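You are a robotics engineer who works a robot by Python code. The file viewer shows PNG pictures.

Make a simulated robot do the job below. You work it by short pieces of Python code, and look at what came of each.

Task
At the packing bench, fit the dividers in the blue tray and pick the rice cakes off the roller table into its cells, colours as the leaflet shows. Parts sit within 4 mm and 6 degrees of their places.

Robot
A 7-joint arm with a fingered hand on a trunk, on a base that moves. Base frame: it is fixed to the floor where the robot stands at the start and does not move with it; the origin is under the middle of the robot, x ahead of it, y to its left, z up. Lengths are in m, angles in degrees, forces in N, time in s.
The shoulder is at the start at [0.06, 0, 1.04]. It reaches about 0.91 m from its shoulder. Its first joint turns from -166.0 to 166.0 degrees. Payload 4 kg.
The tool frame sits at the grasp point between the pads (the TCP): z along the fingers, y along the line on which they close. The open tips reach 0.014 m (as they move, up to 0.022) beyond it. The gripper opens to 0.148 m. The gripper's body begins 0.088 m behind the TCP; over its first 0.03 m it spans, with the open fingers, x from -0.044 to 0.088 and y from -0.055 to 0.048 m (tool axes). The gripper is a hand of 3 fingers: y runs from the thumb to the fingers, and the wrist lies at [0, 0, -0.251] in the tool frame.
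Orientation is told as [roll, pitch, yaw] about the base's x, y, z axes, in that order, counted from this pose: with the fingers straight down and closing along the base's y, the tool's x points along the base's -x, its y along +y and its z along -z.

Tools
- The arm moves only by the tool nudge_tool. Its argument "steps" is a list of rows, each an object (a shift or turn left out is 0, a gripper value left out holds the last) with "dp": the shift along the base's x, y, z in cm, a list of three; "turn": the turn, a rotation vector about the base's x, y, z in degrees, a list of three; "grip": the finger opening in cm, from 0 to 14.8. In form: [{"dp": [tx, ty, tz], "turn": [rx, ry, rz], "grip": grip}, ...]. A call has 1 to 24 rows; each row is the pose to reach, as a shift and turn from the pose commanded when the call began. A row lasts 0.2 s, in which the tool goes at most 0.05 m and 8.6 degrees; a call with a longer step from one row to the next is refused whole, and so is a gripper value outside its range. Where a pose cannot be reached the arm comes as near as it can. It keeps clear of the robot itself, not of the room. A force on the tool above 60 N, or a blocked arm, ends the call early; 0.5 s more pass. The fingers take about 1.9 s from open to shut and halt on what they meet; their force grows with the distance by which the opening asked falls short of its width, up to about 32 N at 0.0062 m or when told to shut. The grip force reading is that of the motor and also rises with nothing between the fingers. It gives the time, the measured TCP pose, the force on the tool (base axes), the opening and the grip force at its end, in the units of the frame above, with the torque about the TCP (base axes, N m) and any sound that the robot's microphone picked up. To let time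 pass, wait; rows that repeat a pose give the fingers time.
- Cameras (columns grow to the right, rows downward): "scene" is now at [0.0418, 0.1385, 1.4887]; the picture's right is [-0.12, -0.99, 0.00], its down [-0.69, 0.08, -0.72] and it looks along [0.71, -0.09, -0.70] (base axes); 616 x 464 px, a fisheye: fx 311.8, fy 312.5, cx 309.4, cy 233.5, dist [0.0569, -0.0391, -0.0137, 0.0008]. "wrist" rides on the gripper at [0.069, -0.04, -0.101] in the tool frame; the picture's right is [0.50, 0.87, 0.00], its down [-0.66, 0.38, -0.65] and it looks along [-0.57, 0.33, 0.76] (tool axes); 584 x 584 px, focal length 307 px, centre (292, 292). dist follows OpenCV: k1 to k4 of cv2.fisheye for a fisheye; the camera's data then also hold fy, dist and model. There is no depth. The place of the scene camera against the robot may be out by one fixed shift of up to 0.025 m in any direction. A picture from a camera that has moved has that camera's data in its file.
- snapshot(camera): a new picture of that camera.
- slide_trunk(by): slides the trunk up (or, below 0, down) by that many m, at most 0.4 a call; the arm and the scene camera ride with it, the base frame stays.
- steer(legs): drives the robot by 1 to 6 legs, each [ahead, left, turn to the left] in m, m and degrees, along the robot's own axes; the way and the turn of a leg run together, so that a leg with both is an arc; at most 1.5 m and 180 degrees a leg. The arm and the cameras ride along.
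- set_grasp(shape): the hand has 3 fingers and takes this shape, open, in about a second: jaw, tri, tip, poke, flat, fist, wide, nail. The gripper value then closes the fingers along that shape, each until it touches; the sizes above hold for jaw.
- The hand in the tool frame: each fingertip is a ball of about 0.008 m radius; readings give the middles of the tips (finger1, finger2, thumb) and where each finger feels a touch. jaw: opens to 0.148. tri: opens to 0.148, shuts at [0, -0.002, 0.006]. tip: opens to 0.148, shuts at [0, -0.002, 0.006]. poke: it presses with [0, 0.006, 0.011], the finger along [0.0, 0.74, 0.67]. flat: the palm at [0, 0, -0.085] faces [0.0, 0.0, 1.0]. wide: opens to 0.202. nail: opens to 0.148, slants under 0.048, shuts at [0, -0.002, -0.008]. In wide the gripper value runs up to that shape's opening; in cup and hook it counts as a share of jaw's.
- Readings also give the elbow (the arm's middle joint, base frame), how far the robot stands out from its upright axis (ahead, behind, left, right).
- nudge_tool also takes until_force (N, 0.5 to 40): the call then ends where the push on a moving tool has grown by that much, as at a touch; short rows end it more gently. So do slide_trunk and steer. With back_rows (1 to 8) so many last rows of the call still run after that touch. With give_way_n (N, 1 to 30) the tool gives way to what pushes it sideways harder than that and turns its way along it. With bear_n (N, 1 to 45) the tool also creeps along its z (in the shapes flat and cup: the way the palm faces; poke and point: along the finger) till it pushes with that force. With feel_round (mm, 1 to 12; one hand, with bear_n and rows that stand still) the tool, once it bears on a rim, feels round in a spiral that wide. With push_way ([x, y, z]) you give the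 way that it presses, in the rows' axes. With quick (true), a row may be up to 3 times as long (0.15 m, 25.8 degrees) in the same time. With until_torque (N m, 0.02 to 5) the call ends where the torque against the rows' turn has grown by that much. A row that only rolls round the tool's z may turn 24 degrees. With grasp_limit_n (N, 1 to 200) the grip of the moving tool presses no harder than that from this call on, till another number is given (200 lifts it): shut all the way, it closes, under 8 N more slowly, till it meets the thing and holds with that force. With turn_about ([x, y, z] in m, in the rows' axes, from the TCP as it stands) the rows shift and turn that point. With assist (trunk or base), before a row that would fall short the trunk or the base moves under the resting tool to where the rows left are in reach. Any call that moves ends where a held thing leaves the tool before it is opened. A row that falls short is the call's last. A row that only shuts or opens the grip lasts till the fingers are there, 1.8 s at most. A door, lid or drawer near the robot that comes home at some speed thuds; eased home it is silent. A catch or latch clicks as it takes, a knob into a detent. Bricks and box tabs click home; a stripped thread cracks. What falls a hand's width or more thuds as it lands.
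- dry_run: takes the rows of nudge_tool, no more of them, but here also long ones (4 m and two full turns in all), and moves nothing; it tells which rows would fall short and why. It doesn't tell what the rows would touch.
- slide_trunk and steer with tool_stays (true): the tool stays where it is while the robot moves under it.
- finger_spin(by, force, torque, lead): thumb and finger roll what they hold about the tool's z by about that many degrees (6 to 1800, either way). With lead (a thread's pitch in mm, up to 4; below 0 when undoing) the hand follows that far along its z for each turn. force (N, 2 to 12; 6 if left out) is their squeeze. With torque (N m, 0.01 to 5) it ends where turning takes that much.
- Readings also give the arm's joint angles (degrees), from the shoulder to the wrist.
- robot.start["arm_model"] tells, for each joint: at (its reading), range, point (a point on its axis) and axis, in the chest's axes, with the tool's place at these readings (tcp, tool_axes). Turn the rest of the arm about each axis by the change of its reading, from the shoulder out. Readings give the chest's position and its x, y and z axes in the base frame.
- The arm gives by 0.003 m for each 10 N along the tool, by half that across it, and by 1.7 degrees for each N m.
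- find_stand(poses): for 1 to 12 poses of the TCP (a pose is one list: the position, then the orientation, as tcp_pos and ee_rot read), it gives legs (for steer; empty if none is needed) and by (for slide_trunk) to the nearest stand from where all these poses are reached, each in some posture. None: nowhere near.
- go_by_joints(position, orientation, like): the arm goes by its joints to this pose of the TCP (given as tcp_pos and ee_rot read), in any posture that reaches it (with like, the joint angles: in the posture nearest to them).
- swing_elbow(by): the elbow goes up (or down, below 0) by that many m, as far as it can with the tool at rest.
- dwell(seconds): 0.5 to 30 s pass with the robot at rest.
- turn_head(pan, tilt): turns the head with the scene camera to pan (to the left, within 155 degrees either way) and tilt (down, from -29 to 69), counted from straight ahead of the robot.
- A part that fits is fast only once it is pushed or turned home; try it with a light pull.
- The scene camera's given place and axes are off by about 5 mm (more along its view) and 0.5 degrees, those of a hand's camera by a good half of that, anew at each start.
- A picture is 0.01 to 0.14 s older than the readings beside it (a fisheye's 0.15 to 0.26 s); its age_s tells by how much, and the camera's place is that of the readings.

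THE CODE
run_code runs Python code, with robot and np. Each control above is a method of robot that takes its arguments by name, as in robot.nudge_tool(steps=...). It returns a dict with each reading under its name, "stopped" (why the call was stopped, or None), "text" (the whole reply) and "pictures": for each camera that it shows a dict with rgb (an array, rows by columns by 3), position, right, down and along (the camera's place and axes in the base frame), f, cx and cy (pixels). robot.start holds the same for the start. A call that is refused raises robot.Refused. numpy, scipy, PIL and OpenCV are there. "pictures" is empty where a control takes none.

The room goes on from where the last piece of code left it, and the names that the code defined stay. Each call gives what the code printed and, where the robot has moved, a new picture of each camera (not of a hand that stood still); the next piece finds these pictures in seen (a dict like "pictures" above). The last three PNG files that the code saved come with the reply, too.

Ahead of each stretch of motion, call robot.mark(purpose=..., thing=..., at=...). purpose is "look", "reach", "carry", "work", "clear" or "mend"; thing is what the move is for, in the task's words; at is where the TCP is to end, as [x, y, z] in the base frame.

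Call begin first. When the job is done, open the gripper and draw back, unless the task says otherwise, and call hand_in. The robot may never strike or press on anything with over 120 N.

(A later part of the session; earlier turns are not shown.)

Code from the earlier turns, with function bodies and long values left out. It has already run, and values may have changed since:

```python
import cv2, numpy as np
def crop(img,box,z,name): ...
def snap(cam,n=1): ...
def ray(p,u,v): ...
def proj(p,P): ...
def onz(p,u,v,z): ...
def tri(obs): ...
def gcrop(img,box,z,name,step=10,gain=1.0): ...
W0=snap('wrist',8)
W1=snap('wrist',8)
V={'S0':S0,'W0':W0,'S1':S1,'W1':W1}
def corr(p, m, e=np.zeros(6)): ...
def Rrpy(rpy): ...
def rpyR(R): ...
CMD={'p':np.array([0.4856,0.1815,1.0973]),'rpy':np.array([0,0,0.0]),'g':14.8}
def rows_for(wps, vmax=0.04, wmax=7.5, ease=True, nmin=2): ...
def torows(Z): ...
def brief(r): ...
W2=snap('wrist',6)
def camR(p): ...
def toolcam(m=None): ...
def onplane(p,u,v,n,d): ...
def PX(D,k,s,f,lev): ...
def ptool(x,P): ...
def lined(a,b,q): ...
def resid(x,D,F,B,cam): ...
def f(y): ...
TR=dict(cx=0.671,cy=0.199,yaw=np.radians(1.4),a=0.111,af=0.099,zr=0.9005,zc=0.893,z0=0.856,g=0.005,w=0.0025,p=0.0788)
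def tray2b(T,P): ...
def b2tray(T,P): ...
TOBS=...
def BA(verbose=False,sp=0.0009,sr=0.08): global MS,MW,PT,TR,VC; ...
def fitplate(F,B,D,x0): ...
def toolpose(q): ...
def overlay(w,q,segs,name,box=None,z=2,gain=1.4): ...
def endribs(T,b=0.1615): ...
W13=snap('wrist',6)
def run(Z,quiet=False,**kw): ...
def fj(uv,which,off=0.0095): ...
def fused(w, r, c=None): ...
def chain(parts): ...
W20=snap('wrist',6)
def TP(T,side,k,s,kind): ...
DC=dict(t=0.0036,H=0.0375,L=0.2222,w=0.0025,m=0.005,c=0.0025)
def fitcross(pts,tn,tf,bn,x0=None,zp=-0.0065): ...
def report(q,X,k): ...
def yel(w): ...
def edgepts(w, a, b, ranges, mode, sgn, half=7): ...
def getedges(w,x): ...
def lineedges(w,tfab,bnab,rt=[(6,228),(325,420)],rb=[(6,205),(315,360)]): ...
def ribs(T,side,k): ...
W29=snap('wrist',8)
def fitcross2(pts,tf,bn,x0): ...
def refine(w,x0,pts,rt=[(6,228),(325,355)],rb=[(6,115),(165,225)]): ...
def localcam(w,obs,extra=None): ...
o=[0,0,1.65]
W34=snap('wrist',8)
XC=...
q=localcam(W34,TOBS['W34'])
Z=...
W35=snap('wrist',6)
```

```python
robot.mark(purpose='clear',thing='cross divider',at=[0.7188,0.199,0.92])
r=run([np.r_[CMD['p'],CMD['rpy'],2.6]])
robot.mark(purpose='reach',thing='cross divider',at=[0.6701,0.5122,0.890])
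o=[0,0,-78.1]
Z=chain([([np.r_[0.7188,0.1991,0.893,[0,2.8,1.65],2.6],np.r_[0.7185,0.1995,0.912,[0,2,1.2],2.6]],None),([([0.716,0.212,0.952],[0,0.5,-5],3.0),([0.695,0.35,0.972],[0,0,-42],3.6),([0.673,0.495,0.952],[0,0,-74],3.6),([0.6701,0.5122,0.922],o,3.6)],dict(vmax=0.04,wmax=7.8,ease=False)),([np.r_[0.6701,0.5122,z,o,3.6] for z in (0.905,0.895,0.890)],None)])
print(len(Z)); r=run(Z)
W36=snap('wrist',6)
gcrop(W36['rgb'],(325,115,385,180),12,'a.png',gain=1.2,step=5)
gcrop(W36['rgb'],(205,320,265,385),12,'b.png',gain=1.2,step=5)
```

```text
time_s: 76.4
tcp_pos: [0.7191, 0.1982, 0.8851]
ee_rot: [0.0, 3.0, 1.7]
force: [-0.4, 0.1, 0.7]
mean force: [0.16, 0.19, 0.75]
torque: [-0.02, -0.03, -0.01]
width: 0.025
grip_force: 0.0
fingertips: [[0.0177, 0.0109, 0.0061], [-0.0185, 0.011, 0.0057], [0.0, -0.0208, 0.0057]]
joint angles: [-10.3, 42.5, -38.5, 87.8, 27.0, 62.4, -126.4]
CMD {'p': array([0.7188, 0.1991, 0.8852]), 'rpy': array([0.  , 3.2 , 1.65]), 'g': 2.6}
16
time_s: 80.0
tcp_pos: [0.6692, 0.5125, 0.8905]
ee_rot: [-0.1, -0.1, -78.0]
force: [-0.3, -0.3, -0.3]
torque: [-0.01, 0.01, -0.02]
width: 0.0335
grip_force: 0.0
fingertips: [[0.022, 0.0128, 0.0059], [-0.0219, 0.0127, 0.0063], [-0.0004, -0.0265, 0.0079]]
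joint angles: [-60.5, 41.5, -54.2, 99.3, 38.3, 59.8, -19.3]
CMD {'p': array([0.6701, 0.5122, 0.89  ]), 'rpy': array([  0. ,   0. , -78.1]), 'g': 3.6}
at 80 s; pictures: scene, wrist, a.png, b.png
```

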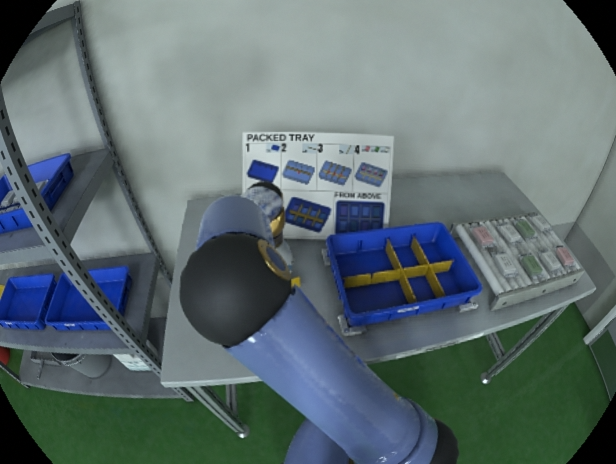

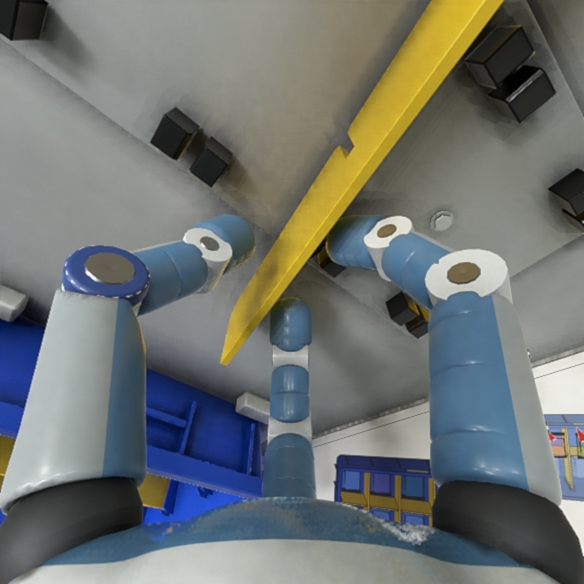

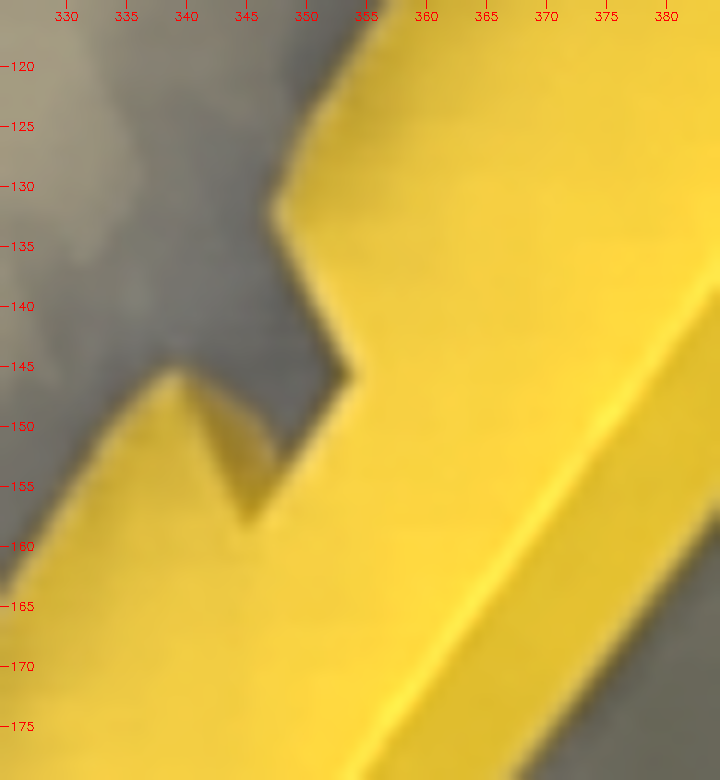

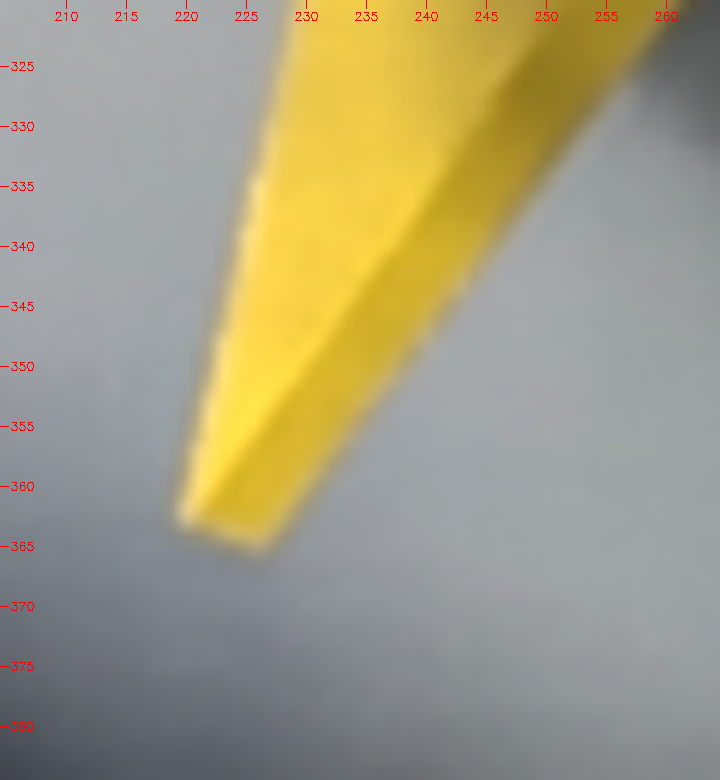

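```python
r=run([np.r_[CMD['p'],o,0]]*2)
robot.mark(purpose='carry',thing='cross divider',at=[0.7163,0.2784,0.886])
if r['width']>0.002 and np.abs(r['force']).max()<2.5:
    p0=CMD['p'].copy()
    Z=chain([([np.r_[p0[0],p0[1],p0[2]+dz,o,0] for dz in (0.003,0.010,0.022,0.038)],None),([([0.671,0.508,0.965],[0,0,-76],0),([0.68,0.465,0.995],[0,0,-60],0),([0.70,0.36,1.0],[0,0,-22],0),([0.714,0.288,0.991],[0,0,-1],0),([0.7163,0.2784,0.98],[0,0,1.65],0)],dict(vmax=0.035,wmax=7.8))])
    print(len(Z)); r=run(Z)
    W37=snap('wrist',8); V['W37']=W37
    gcrop(W37['rgb'],(310,100,400,190),9,'a.png',gain=1.5,step=5)
    gcrop(W37['rgb'],(110,170,260,390),5,'b.png',gain=1.5)
```

```text
time_s: 81.7
tcp_pos: [0.669, 0.5122, 0.8907]
ee_rot: [-0.1, -0.1, -78.0]
force: [-0.1, 0.1, 0.4]
mean force: [-0.36, -0.02, 0.03]
torque: [-0.02, 0.05, 0.01]
width: 0.0024
grip_force: 17.0
fingertips: [[0.0062, 0.0058, 0.0051], [-0.0054, 0.0059, 0.0048], [0.0001, -0.0083, 0.0056]]
touch: [[0.0043, 0.0032, 0.0047], [-0.0031, 0.0025, 0.005], [-0.0001, -0.0026, 0.0062]]
joint angles: [-60.5, 41.5, -54.3, 99.4, 38.3, 59.8, -19.3]
CMD {'p': array([0.6701, 0.5122, 0.89  ]), 'rpy': array([  0. ,   0. , -78.1]), 'g': 0.0}
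17
time_s: 85.6
tcp_pos: [0.7145, 0.2787, 0.9801]
ee_rot: [0.1, -0.3, 1.4]
force: [-0.2, -0.8, -0.1]
torque: [-0.01, 0.0, -0.01]
width: 0.0018
grip_force: 17.0
fingertips: [[0.0072, 0.0037, 0.0054], [-0.005, 0.0054, 0.0042], [0.0001, -0.0092, 0.0068]]
touch: [[0.0051, 0.0015, 0.0056], [-0.0042, 0.0011, 0.0067], [0.0002, -0.0049, 0.007]]
joint angles: [-23.3, 30.5, -42.5, 89.3, 21.9, 68.4, -114.8]
CMD {'p': array([0.7163, 0.2784, 0.98  ]), 'rpy': array([0.  , 0.  , 1.65]), 'g': 0.0}
at 86 s; pictures: scene, wrist, a.png, b.png
```

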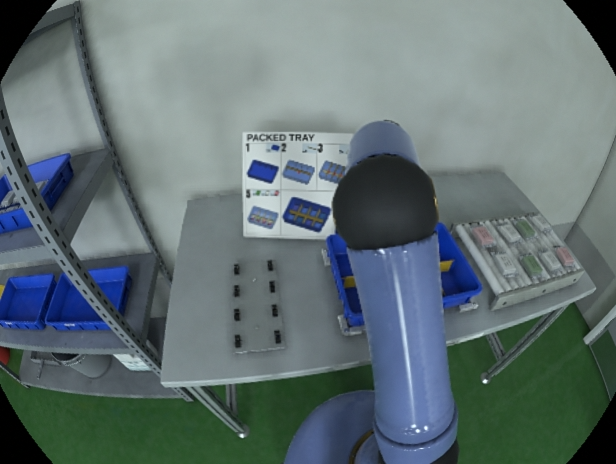

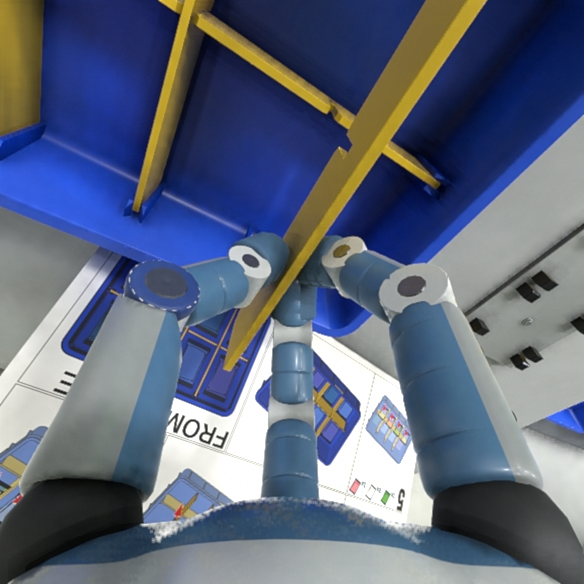

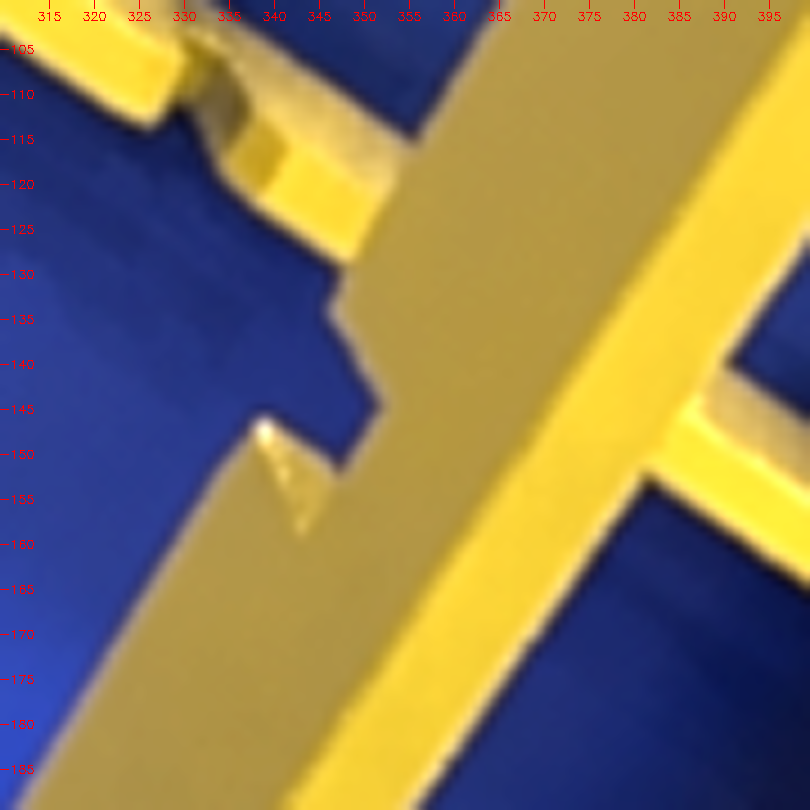

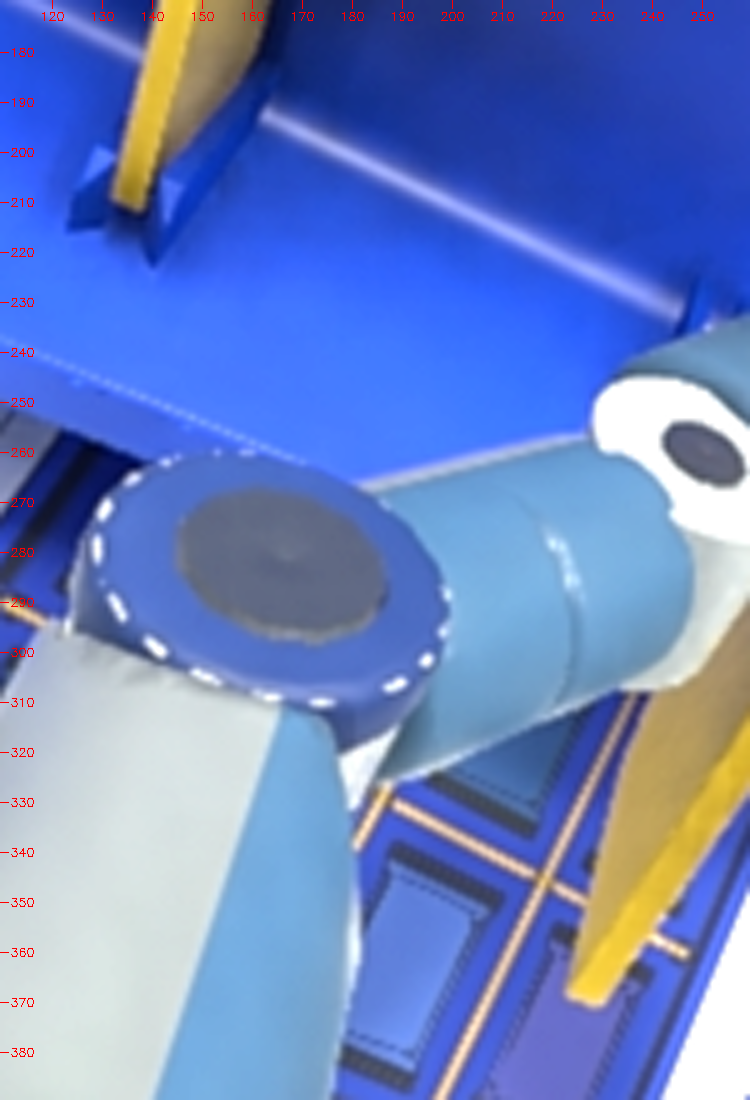

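```python
gcrop(W37['rgb'],(410,150,470,210),14,'a.png',gain=2.0,step=5)
gcrop(W37['rgb'],(110,180,170,235),14,'b.png',gain=1.6,step=5)
XC=refine(W37,XC+np.r_[0,0,0,0,0,-0.02],{'en':(222.3,368.7),'ef':(230,371.3),'st+':(352,144.7),'st-':(343.2,159),'w':(345.8,134)},rt=[(6,132),(170,228),(325,345)],rb=[(6,108),(165,225)])
TOBS['W37']=[((1,0,-1,'wa'),(122.5,216)),((1,0,-1,'co'),(129.5,198.3)),((1,0,-1,'ci'),(133.5,200.5)),((1,0,1,'wa'),(140,223.7)),((1,0,1,'co'),(146.5,207)),((1,0,1,'ci'),(142.3,204.7))]
q=localcam(W37,TOBS['W37']); report(q,XC,1)
print([proj(q,TP(TR,2,0,s_,k)).round(1) for s_ in (1,-1) for k in('co','ci','fa','wa')])
```

```text
sil 35 0.08 | sil 27 0.07 | 
cross [51.1382 -4.4582 -5.8383] [-1.2368 -1.9208 -1.3038] res 1.3
cam [-0.5315  0.9106 -1.1449] [0.004  0.013  0.0672] res [[0.4, 0.0], [-0.5, 0.2], [0.2, 0.2], [0.3, -0.0], [0.0, -0.3], [-0.4, -0.2]]
tool [0.7151 0.2794 0.9783] [ 0.0957 -0.299   1.4964]
[ 0.111  0.    -0.038] [-0.1108 -0.0027  0.9411]
[ 0.     0.    -0.038] [ 0.0002 -0.0008  0.9454]
[-0.111  0.    -0.038] [0.1112 0.0011 0.9497]
[0 0 0] [-0.0013 -0.0017  0.9838]
[array([424.7, 189.7]), array([428.2, 185.7]), array([432.1, 195.8]), array([440.3, 201.4]), array([438.3, 174.3]), array([434.6, 178.5]), array([446.1, 180.6]), array([454.4, 186.5])]
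at 86 s; pictures: a.png, b.png
```

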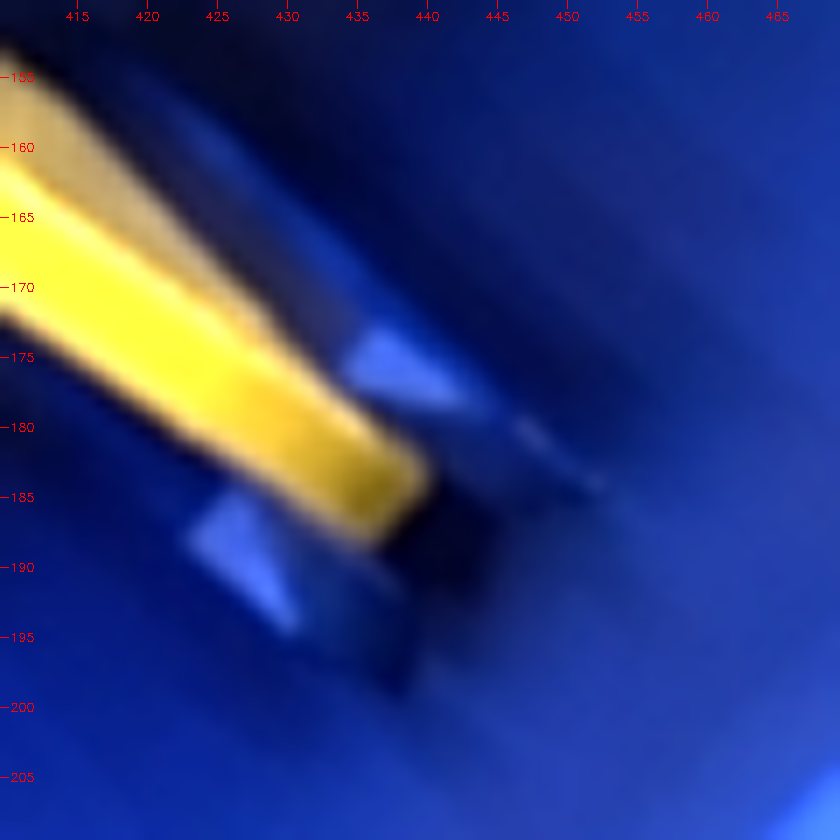

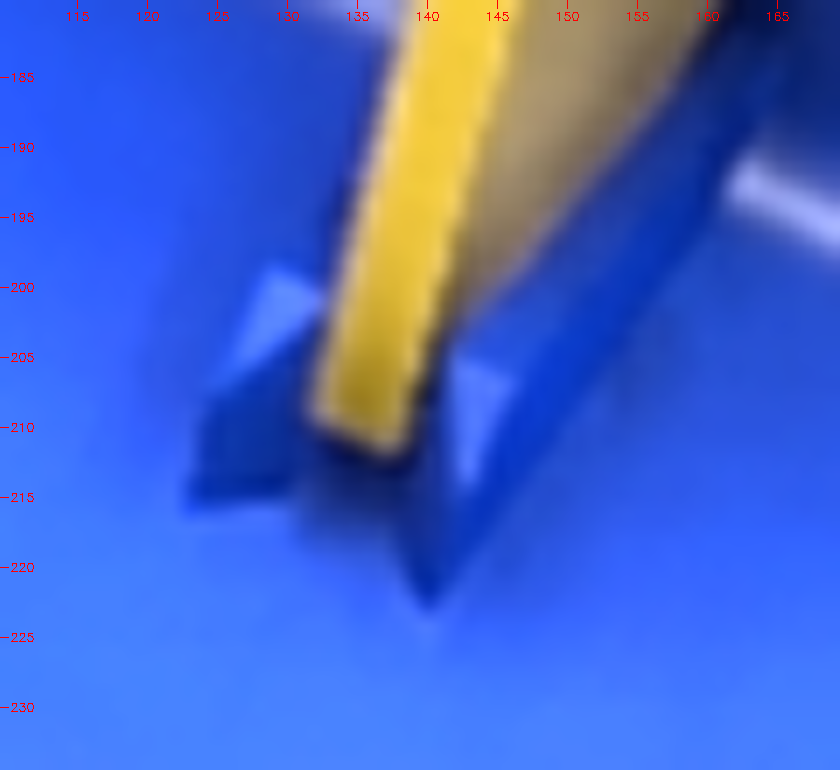

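```python
TOBS['W37']=[((1,0,-1,'wa'),(122.3,216.3)),((1,0,-1,'co'),(129,198.2)),((1,0,-1,'ci'),(133,200.8)),((1,0,1,'wa'),(140,223.7)),((1,0,1,'co'),(146.3,206.7)),((1,0,1,'ci'),(141.8,204.7)),
((2,0,1,'co'),(422.7,188)),((2,0,1,'ci'),(426.5,184)),((2,0,1,'fa'),(430.7,195)),((2,0,-1,'co'),(436.7,172.5)),((2,0,-1,'ci'),(433.7,176.5))]
q=localcam(W37,TOBS['W37']); report(q,XC,1)
def correction(q,X,k,yb=0.0002):
    pt,Rt=toolpose(q); L,H=DC['L'],DC['H']
    n_,c_,f_=[b2tray(TR,pt+Rt@ptool(X,[x,0,-H]))-[0,k*TR['p'],0] for x in (L/2,0,-L/2)]
    dyaw=-np.degrees((f_[1]-n_[1])/L); xt=b2tray(TR,pt)[0]
    dy=yb-(n_[1]+(f_[1]-n_[1])*(xt-n_[0])/L); tilt=np.degrees((f_[2]-n_[2])/L)
    dx=-0.0003-(c_[0]-np.radians(tilt)*0.033)
    print('dx,dy,dyaw,tilt',dx,dy,dyaw,tilt); return dx,dy,dyaw,tilt,n_[2],f_[2]
dx,dy,dyaw,tilt,zn,zf=correction(q,XC,1)
o=[0,0,CMD['rpy'][2]+dyaw]; p1=CMD['p']+[dx,dy,0]; zend=CMD['p'][2]-(zf-0.9005)
Z=[np.r_[(CMD['p'][:2]+p1[:2])/2,0.974,(CMD['rpy']+o)/2,0]]+[np.r_[p1[:2],zend+d,o,0] for d in (0.034,0.025,0.017,0.011,0.006,0.003,0)]
r=run(Z)
W38=snap('wrist',8); V['W38']=W38
gcrop(W38['rgb'],(315,110,405,190),9,'a.png',gain=1.5,step=5)
gcrop(W38['rgb'],(60,220,260,390),6,'b.png',gain=1.5)
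gcrop(W38['rgb'],(450,180,520,240),12,'c.png',gain=2,step=5)
```

```text
cam [-0.9594  1.844  -0.2614] [ 0.0363  0.027  -0.2345] res [[0.4, -0.3], [-0.4, 0.4], [0.4, -0.0], [0.0, -0.1], [-0.2, -0.1], [-0.3, -0.2], [0.5, 0.2], [0.3, 0.1], [-0.0, -0.7], [0.0, 0.2], [-0.7, 0.5]]
tool [0.7149 0.28   0.9792] [ 0.1283 -0.2857  1.1945]
[ 0.111  0.    -0.038] [-0.1111 -0.0012  0.942 ]
[ 0.     0.    -0.038] [-0.0001  0.0001  0.9463]
[-0.111  0.    -0.038] [0.1109 0.0014 0.9506]
[0 0 0] [-0.0016 -0.0008  0.9847]
dx,dy,dyaw,tilt 0.0010701393949986205 -0.0005182994177783466 -0.6690556246561303 2.2225138509858104
time_s: 87.5
tcp_pos: [0.7183, 0.2773, 0.9304]
ee_rot: [0.1, -0.2, 0.9]
force: [0.4, 1.0, -0.4]
torque: [0.0, -0.04, 0.01]
width: 0.0021
grip_force: 16.6
fingertips: [[0.0072, 0.0037, 0.0054], [-0.005, 0.0054, 0.0042], [0.0001, -0.0092, 0.0068]]
touch: [[0.0047, 0.001, 0.0062], [-0.0041, 0.0005, 0.006], [0.0003, -0.0051, 0.0059]]
joint angles: [-22.8, 34.6, -41.8, 93.1, 25.6, 62.0, -117.1]
CMD {'p': array([0.7174, 0.2779, 0.9299]), 'rpy': array([0.    , 0.    , 0.9809]), 'g': 0.0}
at 88 s; pictures: scene, wrist, a.png, b.png, c.png
```

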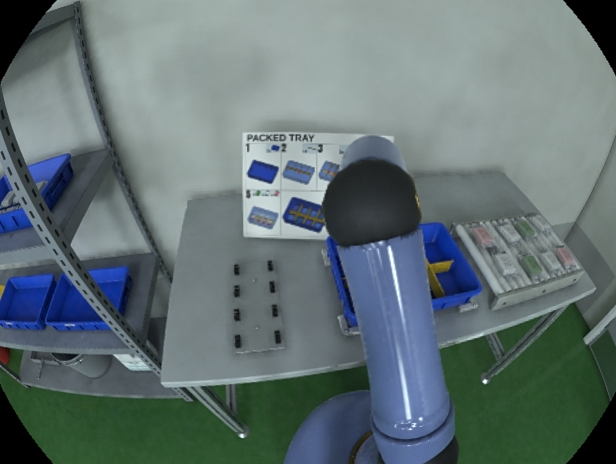

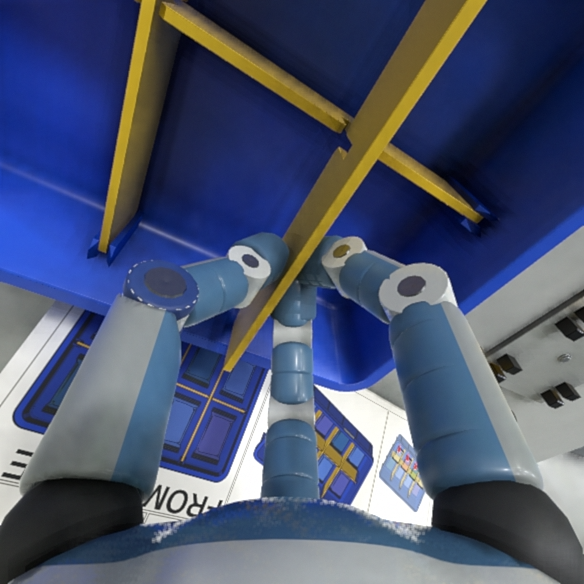

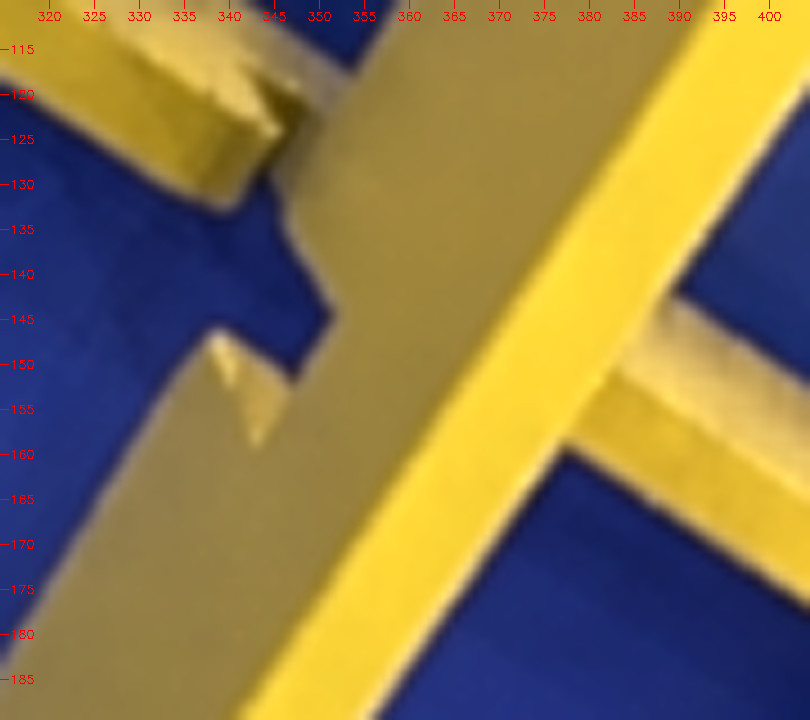

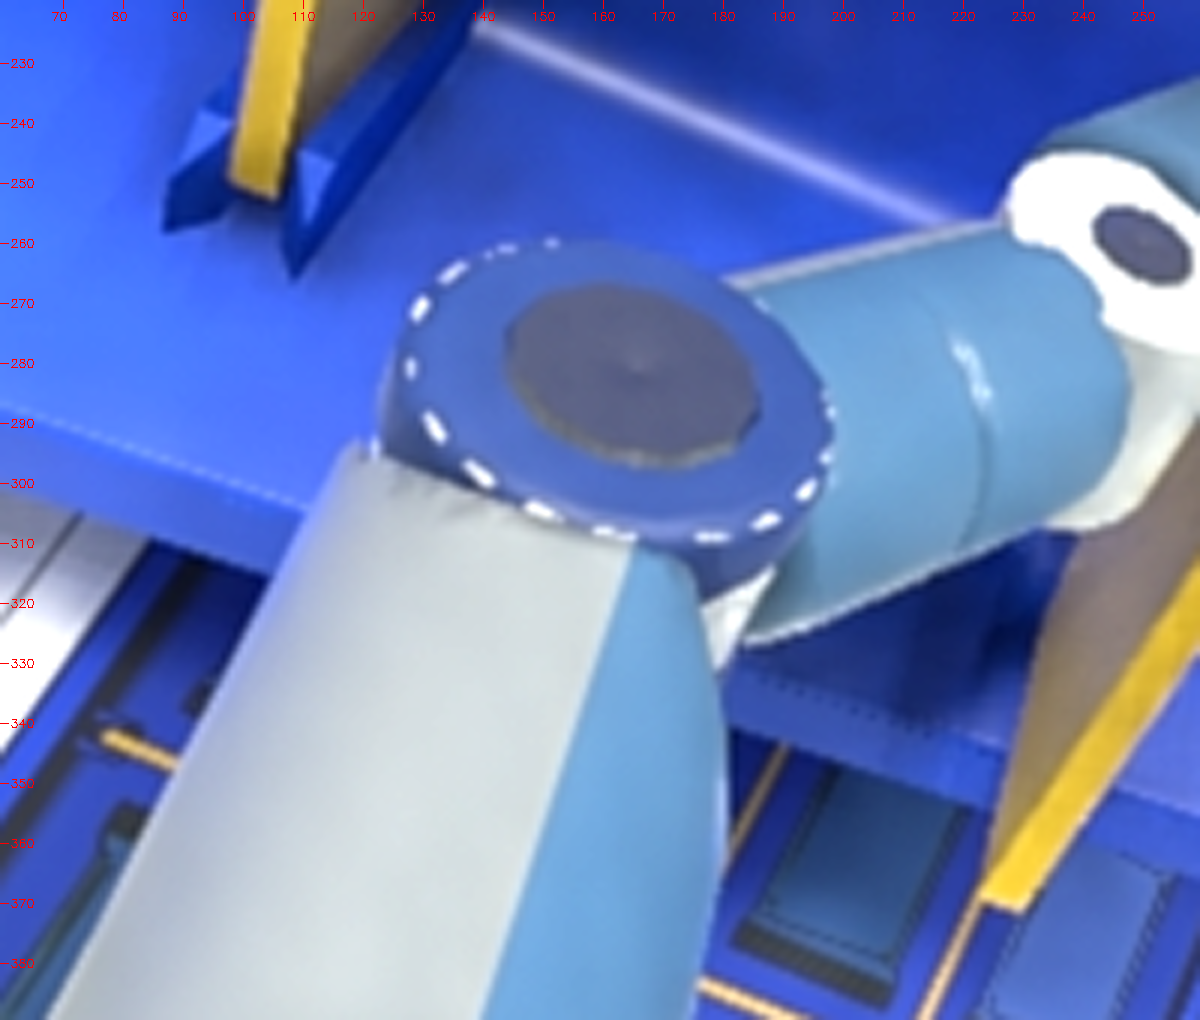

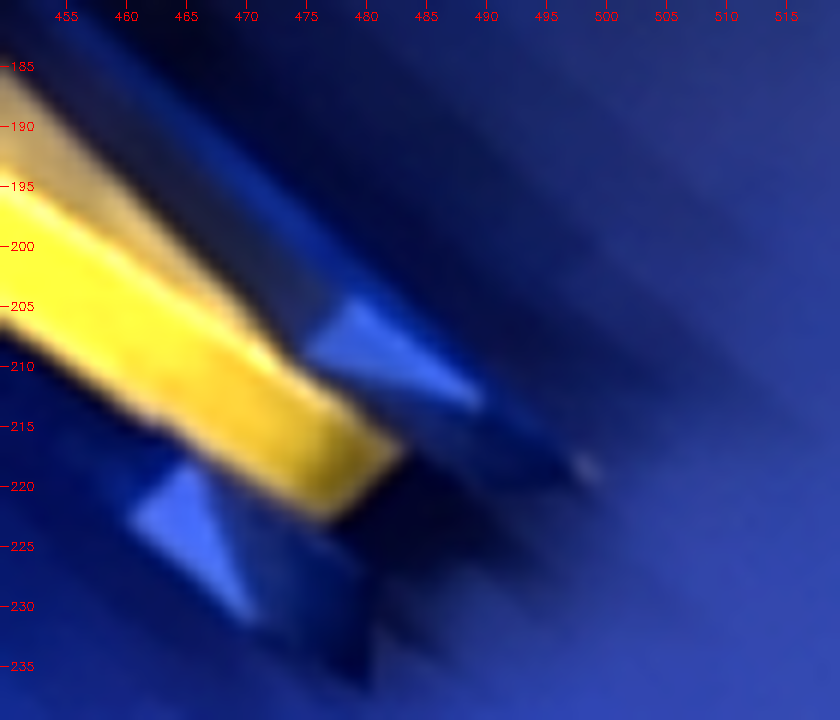

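```python
XC=refine(W38,XC,{'en':(222.3,369),'ef':(230,371.5),'st+':(352,144.5),'st-':(343,159.3),'w':(345.7,134)},rt=[(6,132),(170,228),(325,360)],rb=[(6,108),(165,225)])
TOBS['W38']=[((1,0,-1,'wa'),(86.3,258.5)),((1,0,-1,'co'),(93.7,237.3)),((1,0,-1,'ci'),(98.7,240.5)),((1,0,1,'wa'),(108.3,266.5)),((1,0,1,'co'),(115.3,246.3)),((1,0,1,'ci'),(109.7,243.7)),
((2,0,1,'co'),(460,222.7)),((2,0,1,'ci'),(465.3,217.7)),((2,0,1,'fa'),(471,231.7)),((2,0,1,'wa'),(480.5,237.5)),((2,0,-1,'co'),(479,204)),((2,0,-1,'ci'),(474.7,209)),((2,0,-1,'fa'),(490,213.3))]
q=localcam(W38,TOBS['W38']); report(q,XC,1); dx,dy,dyaw,tilt,zn,zf=correction(q,XC,1,0.0)
print('slot',[b2tray(TR,onz(q,*uv,0.891))-[0,TR['p'],0] for uv in [(346,124),(340,133)]])
```

```text
sil 37 0.08 | sil 27 0.09 | 
cross [51.1277 -4.5319 -6.1029] [-1.1174 -1.8566 -1.3632] res 1.3
cam [-1.2959  0.7744 -0.4631] [ 0.0125  0.0252 -0.1754] res [[0.3, -0.3], [-0.9, 0.2], [0.2, -0.6], [0.4, -0.0], [-0.0, 0.1], [-0.3, 0.4], [0.8, 0.2], [0.3, 0.4], [-0.4, -0.9], [-0.1, -0.4], [0.4, 0.7], [-0.5, 0.7], [-0.2, -0.5]]
tool [0.7176 0.2794 0.9301] [ 0.0903 -0.305   0.6771]
[ 0.111  0.    -0.038] [-0.1085 -0.0007  0.8932]
[ 0.     0.    -0.038] [ 0.0025 -0.0003  0.8974]
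[-0.111  0.    -0.038] [0.1135 0.0001 0.9016]
[0 0 0] [ 0.0011 -0.0011  0.9359]
dx,dy,dyaw,tilt -0.0015561111484056218 0.00014229464600432377 -0.21534228670098537 2.1761283608948143
slot [array([-0.0021, -0.0021,  0.891 ]), array([ 0.0019, -0.0023,  0.891 ])]
at 88 s; pictures: none, as the robot has not moved
```

```python
robot.mark(purpose='work',thing='cross divider',at=[0.716,0.278,0.886])
p1=CMD['p']+[-0.0014,0.0002,0]; yw=CMD['rpy'][2]-0.15
Z=[np.r_[p1[:2],z,[0,pp,yw],0] for z,pp in zip(np.linspace(0.927,0.883,11),[0,0.3,0.8,1.3,1.8,2.0,2.0,2.0,2.0,2.0,2.0])]
r=run(Z,until_force=6)
W39=snap('wrist',6)
gcrop(W39['rgb'],(200,100,420,400),4,'a.png',gain=1.5)
```

```text
time_s: 90.5
tcp_pos: [0.7153, 0.2769, 0.8858]
ee_rot: [-0.1, 1.9, 0.8]
force: [0.8, 0.2, 1.2]
torque: [-0.02, 0.02, -0.04]
width: 0.0027
grip_force: 17.1
fingertips: [[0.0072, 0.0037, 0.0054], [-0.005, 0.0054, 0.0042], [0.0001, -0.0094, 0.0056]]
touch: [[0.0048, 0.0009, 0.006], [-0.0046, 0.0011, 0.0057], [-0.0007, -0.0049, 0.006]]
joint angles: [-20.7, 39.0, -38.9, 93.8, 26.9, 58.8, -117.8]
stopped in row 11: the force on the tool changed by as much as was asked; the commanded pose now lies on the row's line, as far along as the tool got
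CMD {'p': array([0.716 , 0.2781, 0.8858]), 'rpy': array([0.    , 2.    , 0.8309]), 'g': 0.0}
at 91 s; pictures: scene, wrist, a.png
```

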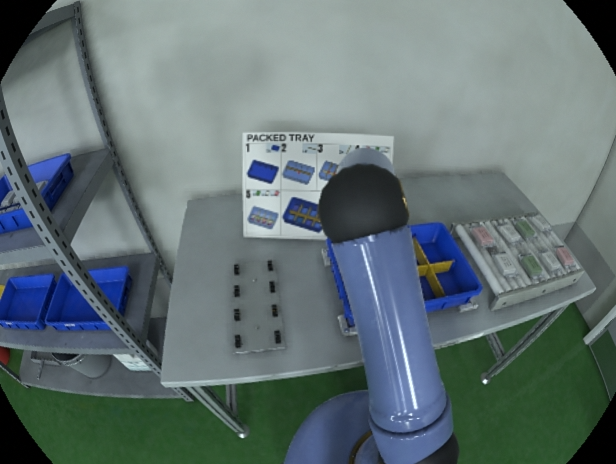

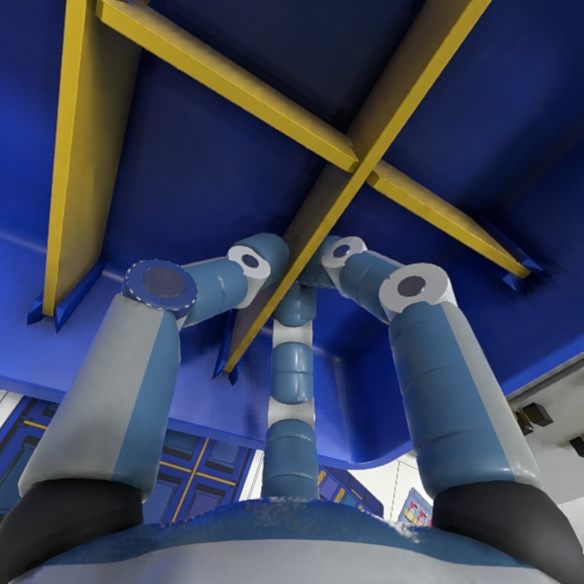

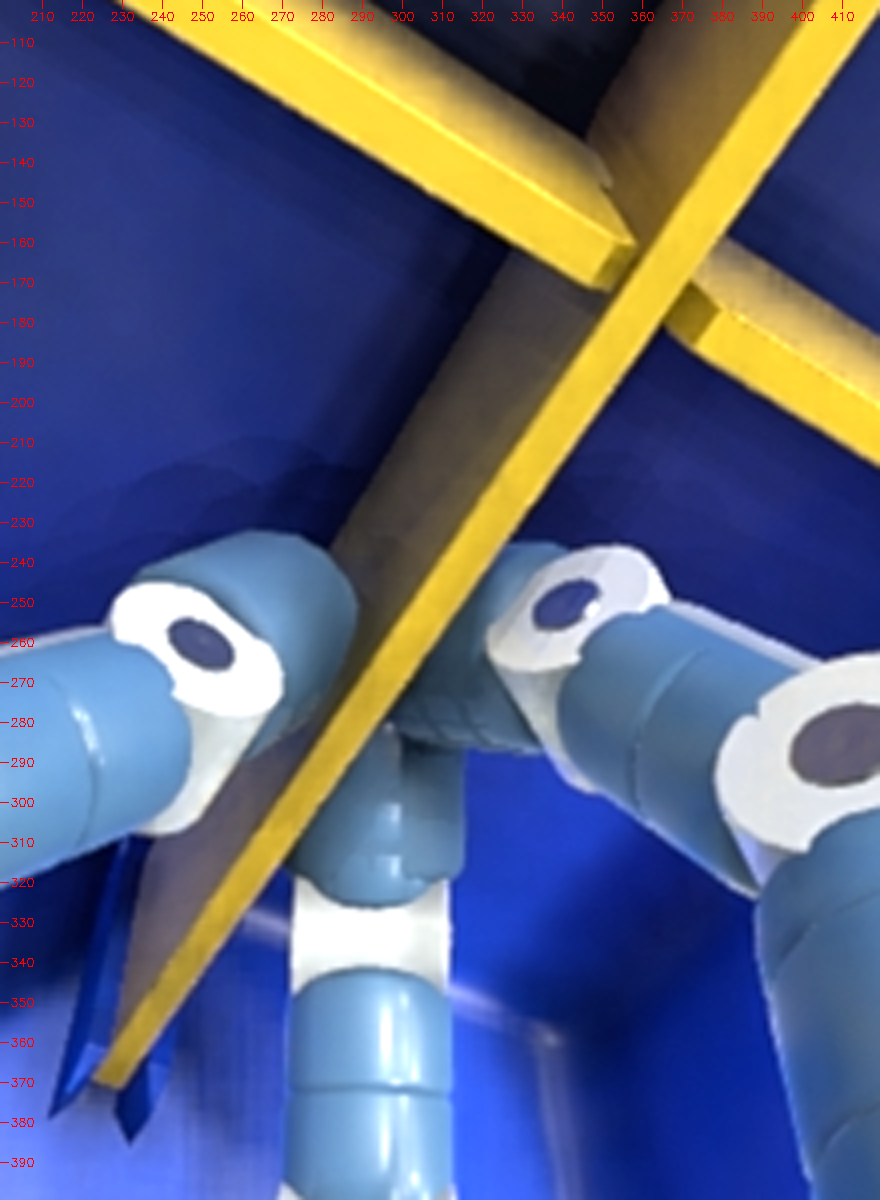

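```python
q=VC['W0']
gcrop(W0['rgb'],(130,290,210,365),14,'a.png',step=5)
for z in (0.930,0.933):
    P=[onz(q,*uv,z) for uv in [(157.5,316.5),(188.7,329),(177,352),(144.5,340)]]; print(z,P,[round(float(np.linalg.norm(P[i]-P[(i+1)%4])),4) for i in range(4)])
for z in (0.920,0.925):
    P=[onz(q,*uv,z) for uv in [(157.5,303),(197,318.5),(177.5,354),(141.5,342)]]; print(z,P,[round(float(np.linalg.norm(P[i]-P[(i+1)%4])),4) for i in range(4)])
gcrop(W1['rgb'][::-1,::-1].copy(),(240,40,470,240),6,'b.png',step=50)
gcrop(W20['rgb'][::-1,::-1].copy(),(150,50,370,210),6,'c.png',step=50)
```

```text
0.93 [array([ 0.5642, -0.2014,  0.93  ]), array([ 0.5666, -0.1609,  0.93  ]), array([ 0.6205, -0.1599,  0.93  ]), array([ 0.6178, -0.2048,  0.93  ])] [0.0406, 0.0539, 0.045, 0.0536]
0.933 [array([ 0.5607, -0.2013,  0.933 ]), array([ 0.563 , -0.1612,  0.933 ]), array([ 0.6163, -0.1603,  0.933 ]), array([ 0.6136, -0.2047,  0.933 ])] [0.0402, 0.0533, 0.0444, 0.053]
0.92 [array([ 0.5523, -0.2078,  0.92  ]), array([ 0.5537, -0.1567,  0.92  ]), array([ 0.6386, -0.1567,  0.92  ]), array([ 0.6381, -0.2078,  0.92  ])] [0.0511, 0.085, 0.0511, 0.0857]
0.925 [array([ 0.5468, -0.2076,  0.925 ]), array([ 0.5481, -0.1574,  0.925 ]), array([ 0.6316, -0.1574,  0.925 ]), array([ 0.631 , -0.2076,  0.925 ])] [0.0502, 0.0834, 0.0502, 0.0842]
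at 91 s; pictures: a.png, b.png, c.png
```

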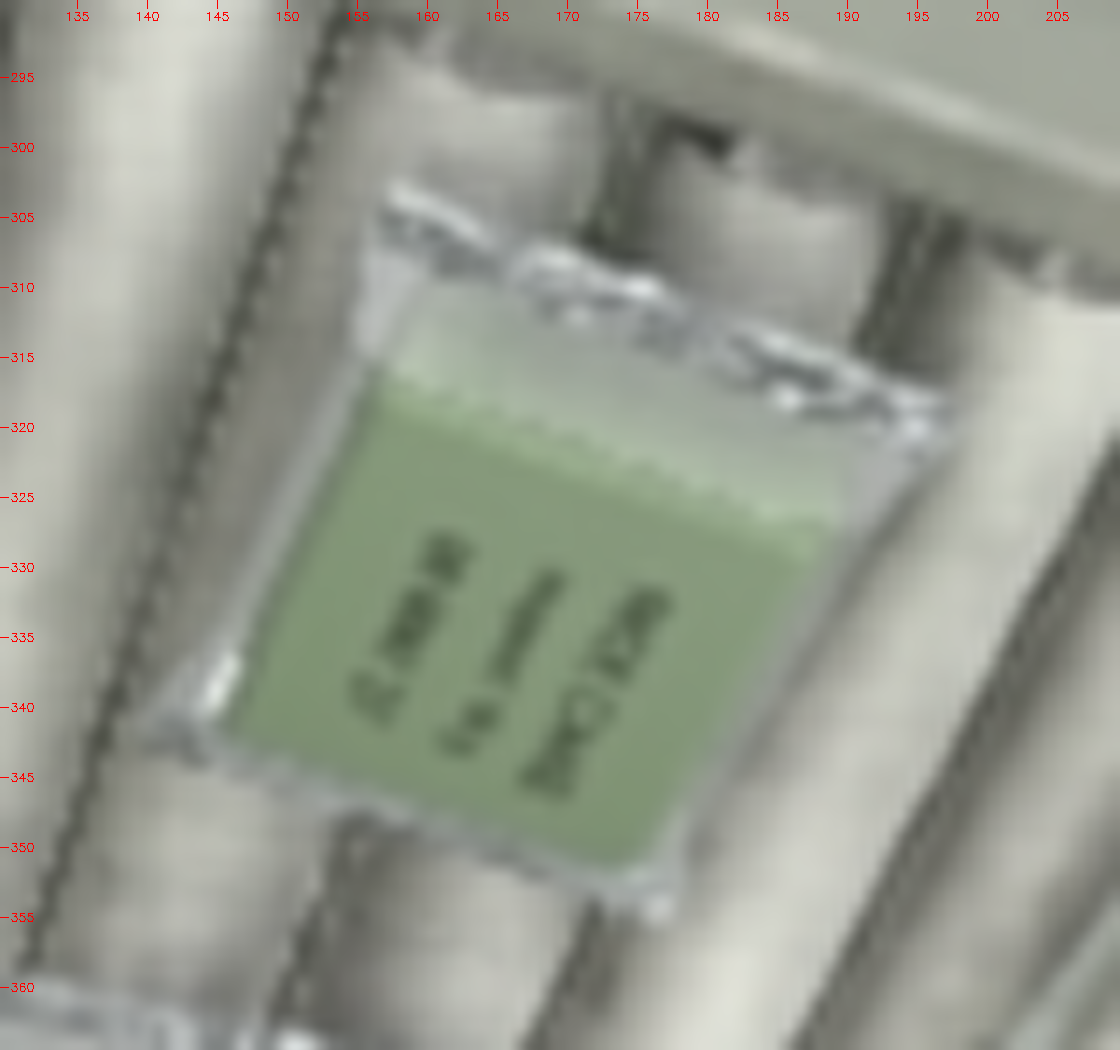

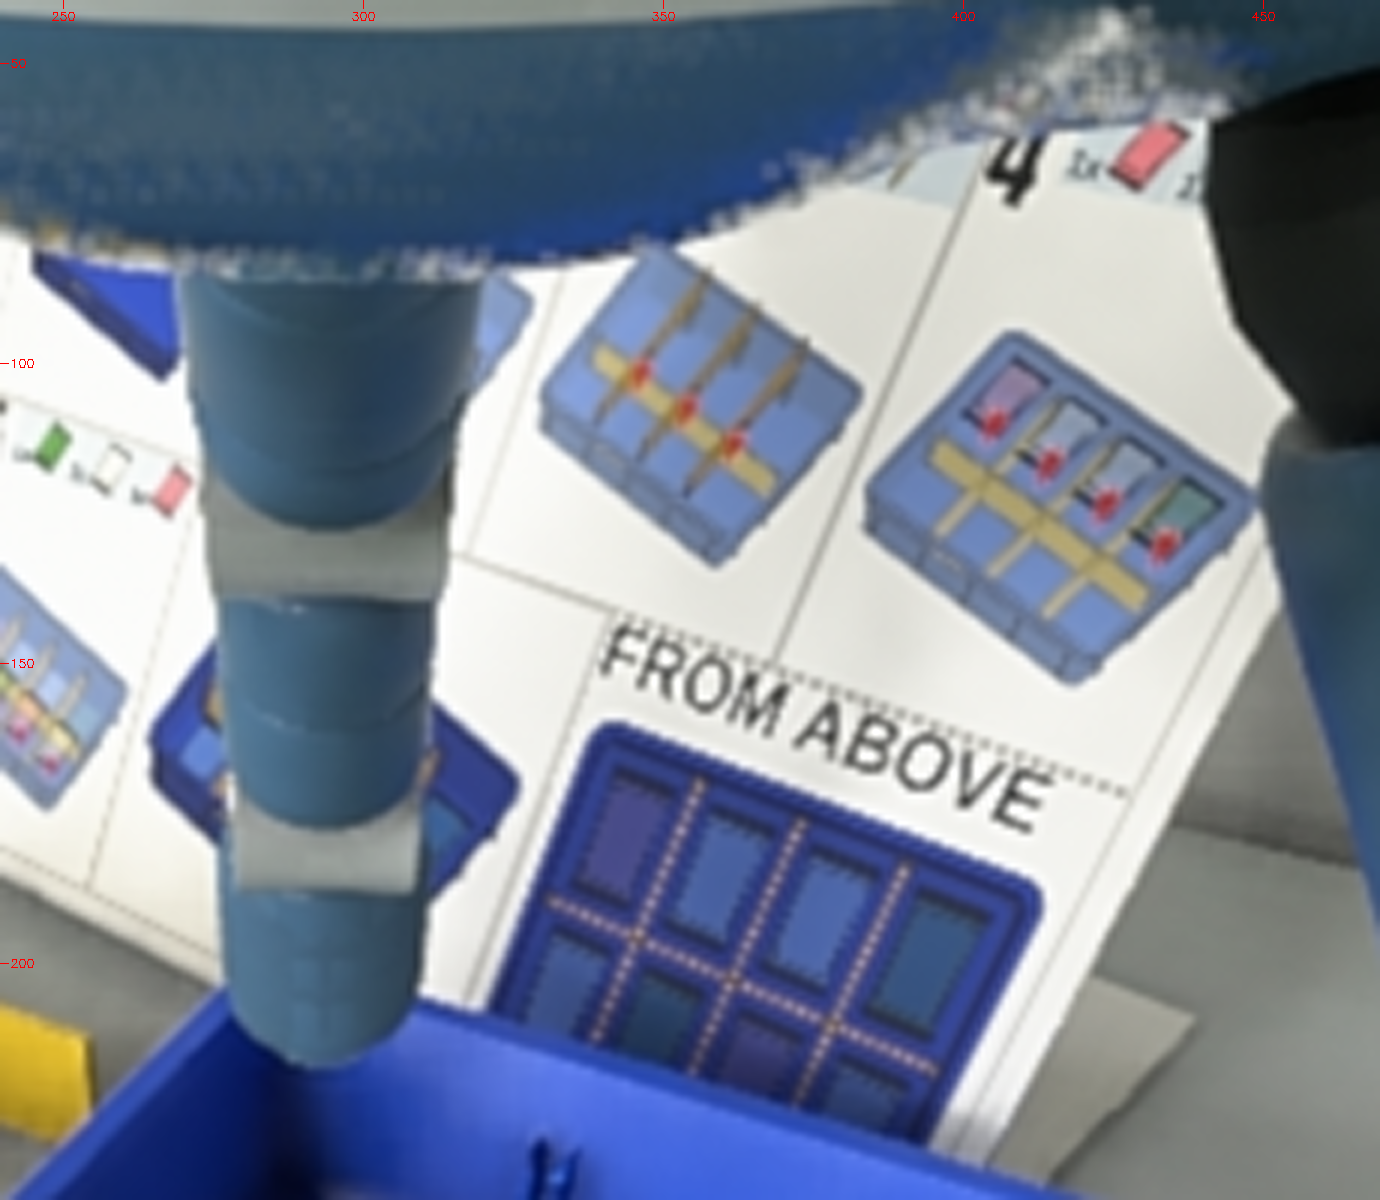

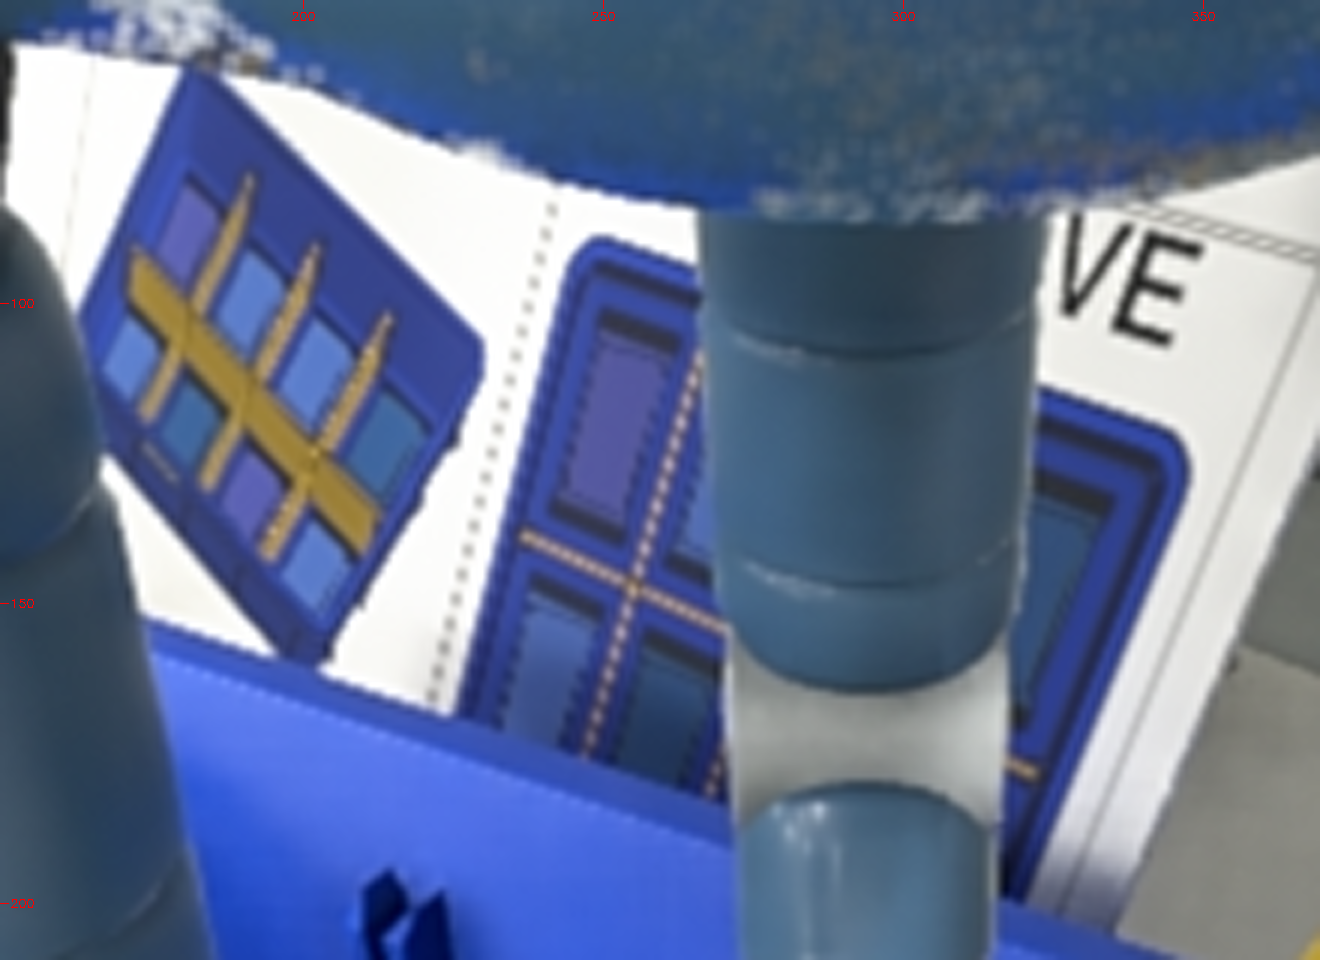

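```python
gcrop(W13['rgb'],(470,290,584,460),7,'a.png',gain=1.3)
gcrop(W29['rgb'],(295,395,425,530),8,'b.png',gain=1.2)
gcrop(W2['rgb'],(180,380,285,520),8,'c.png',gain=1.4)
```

```text
at 91 s; pictures: a.png, b.png, c.png
```

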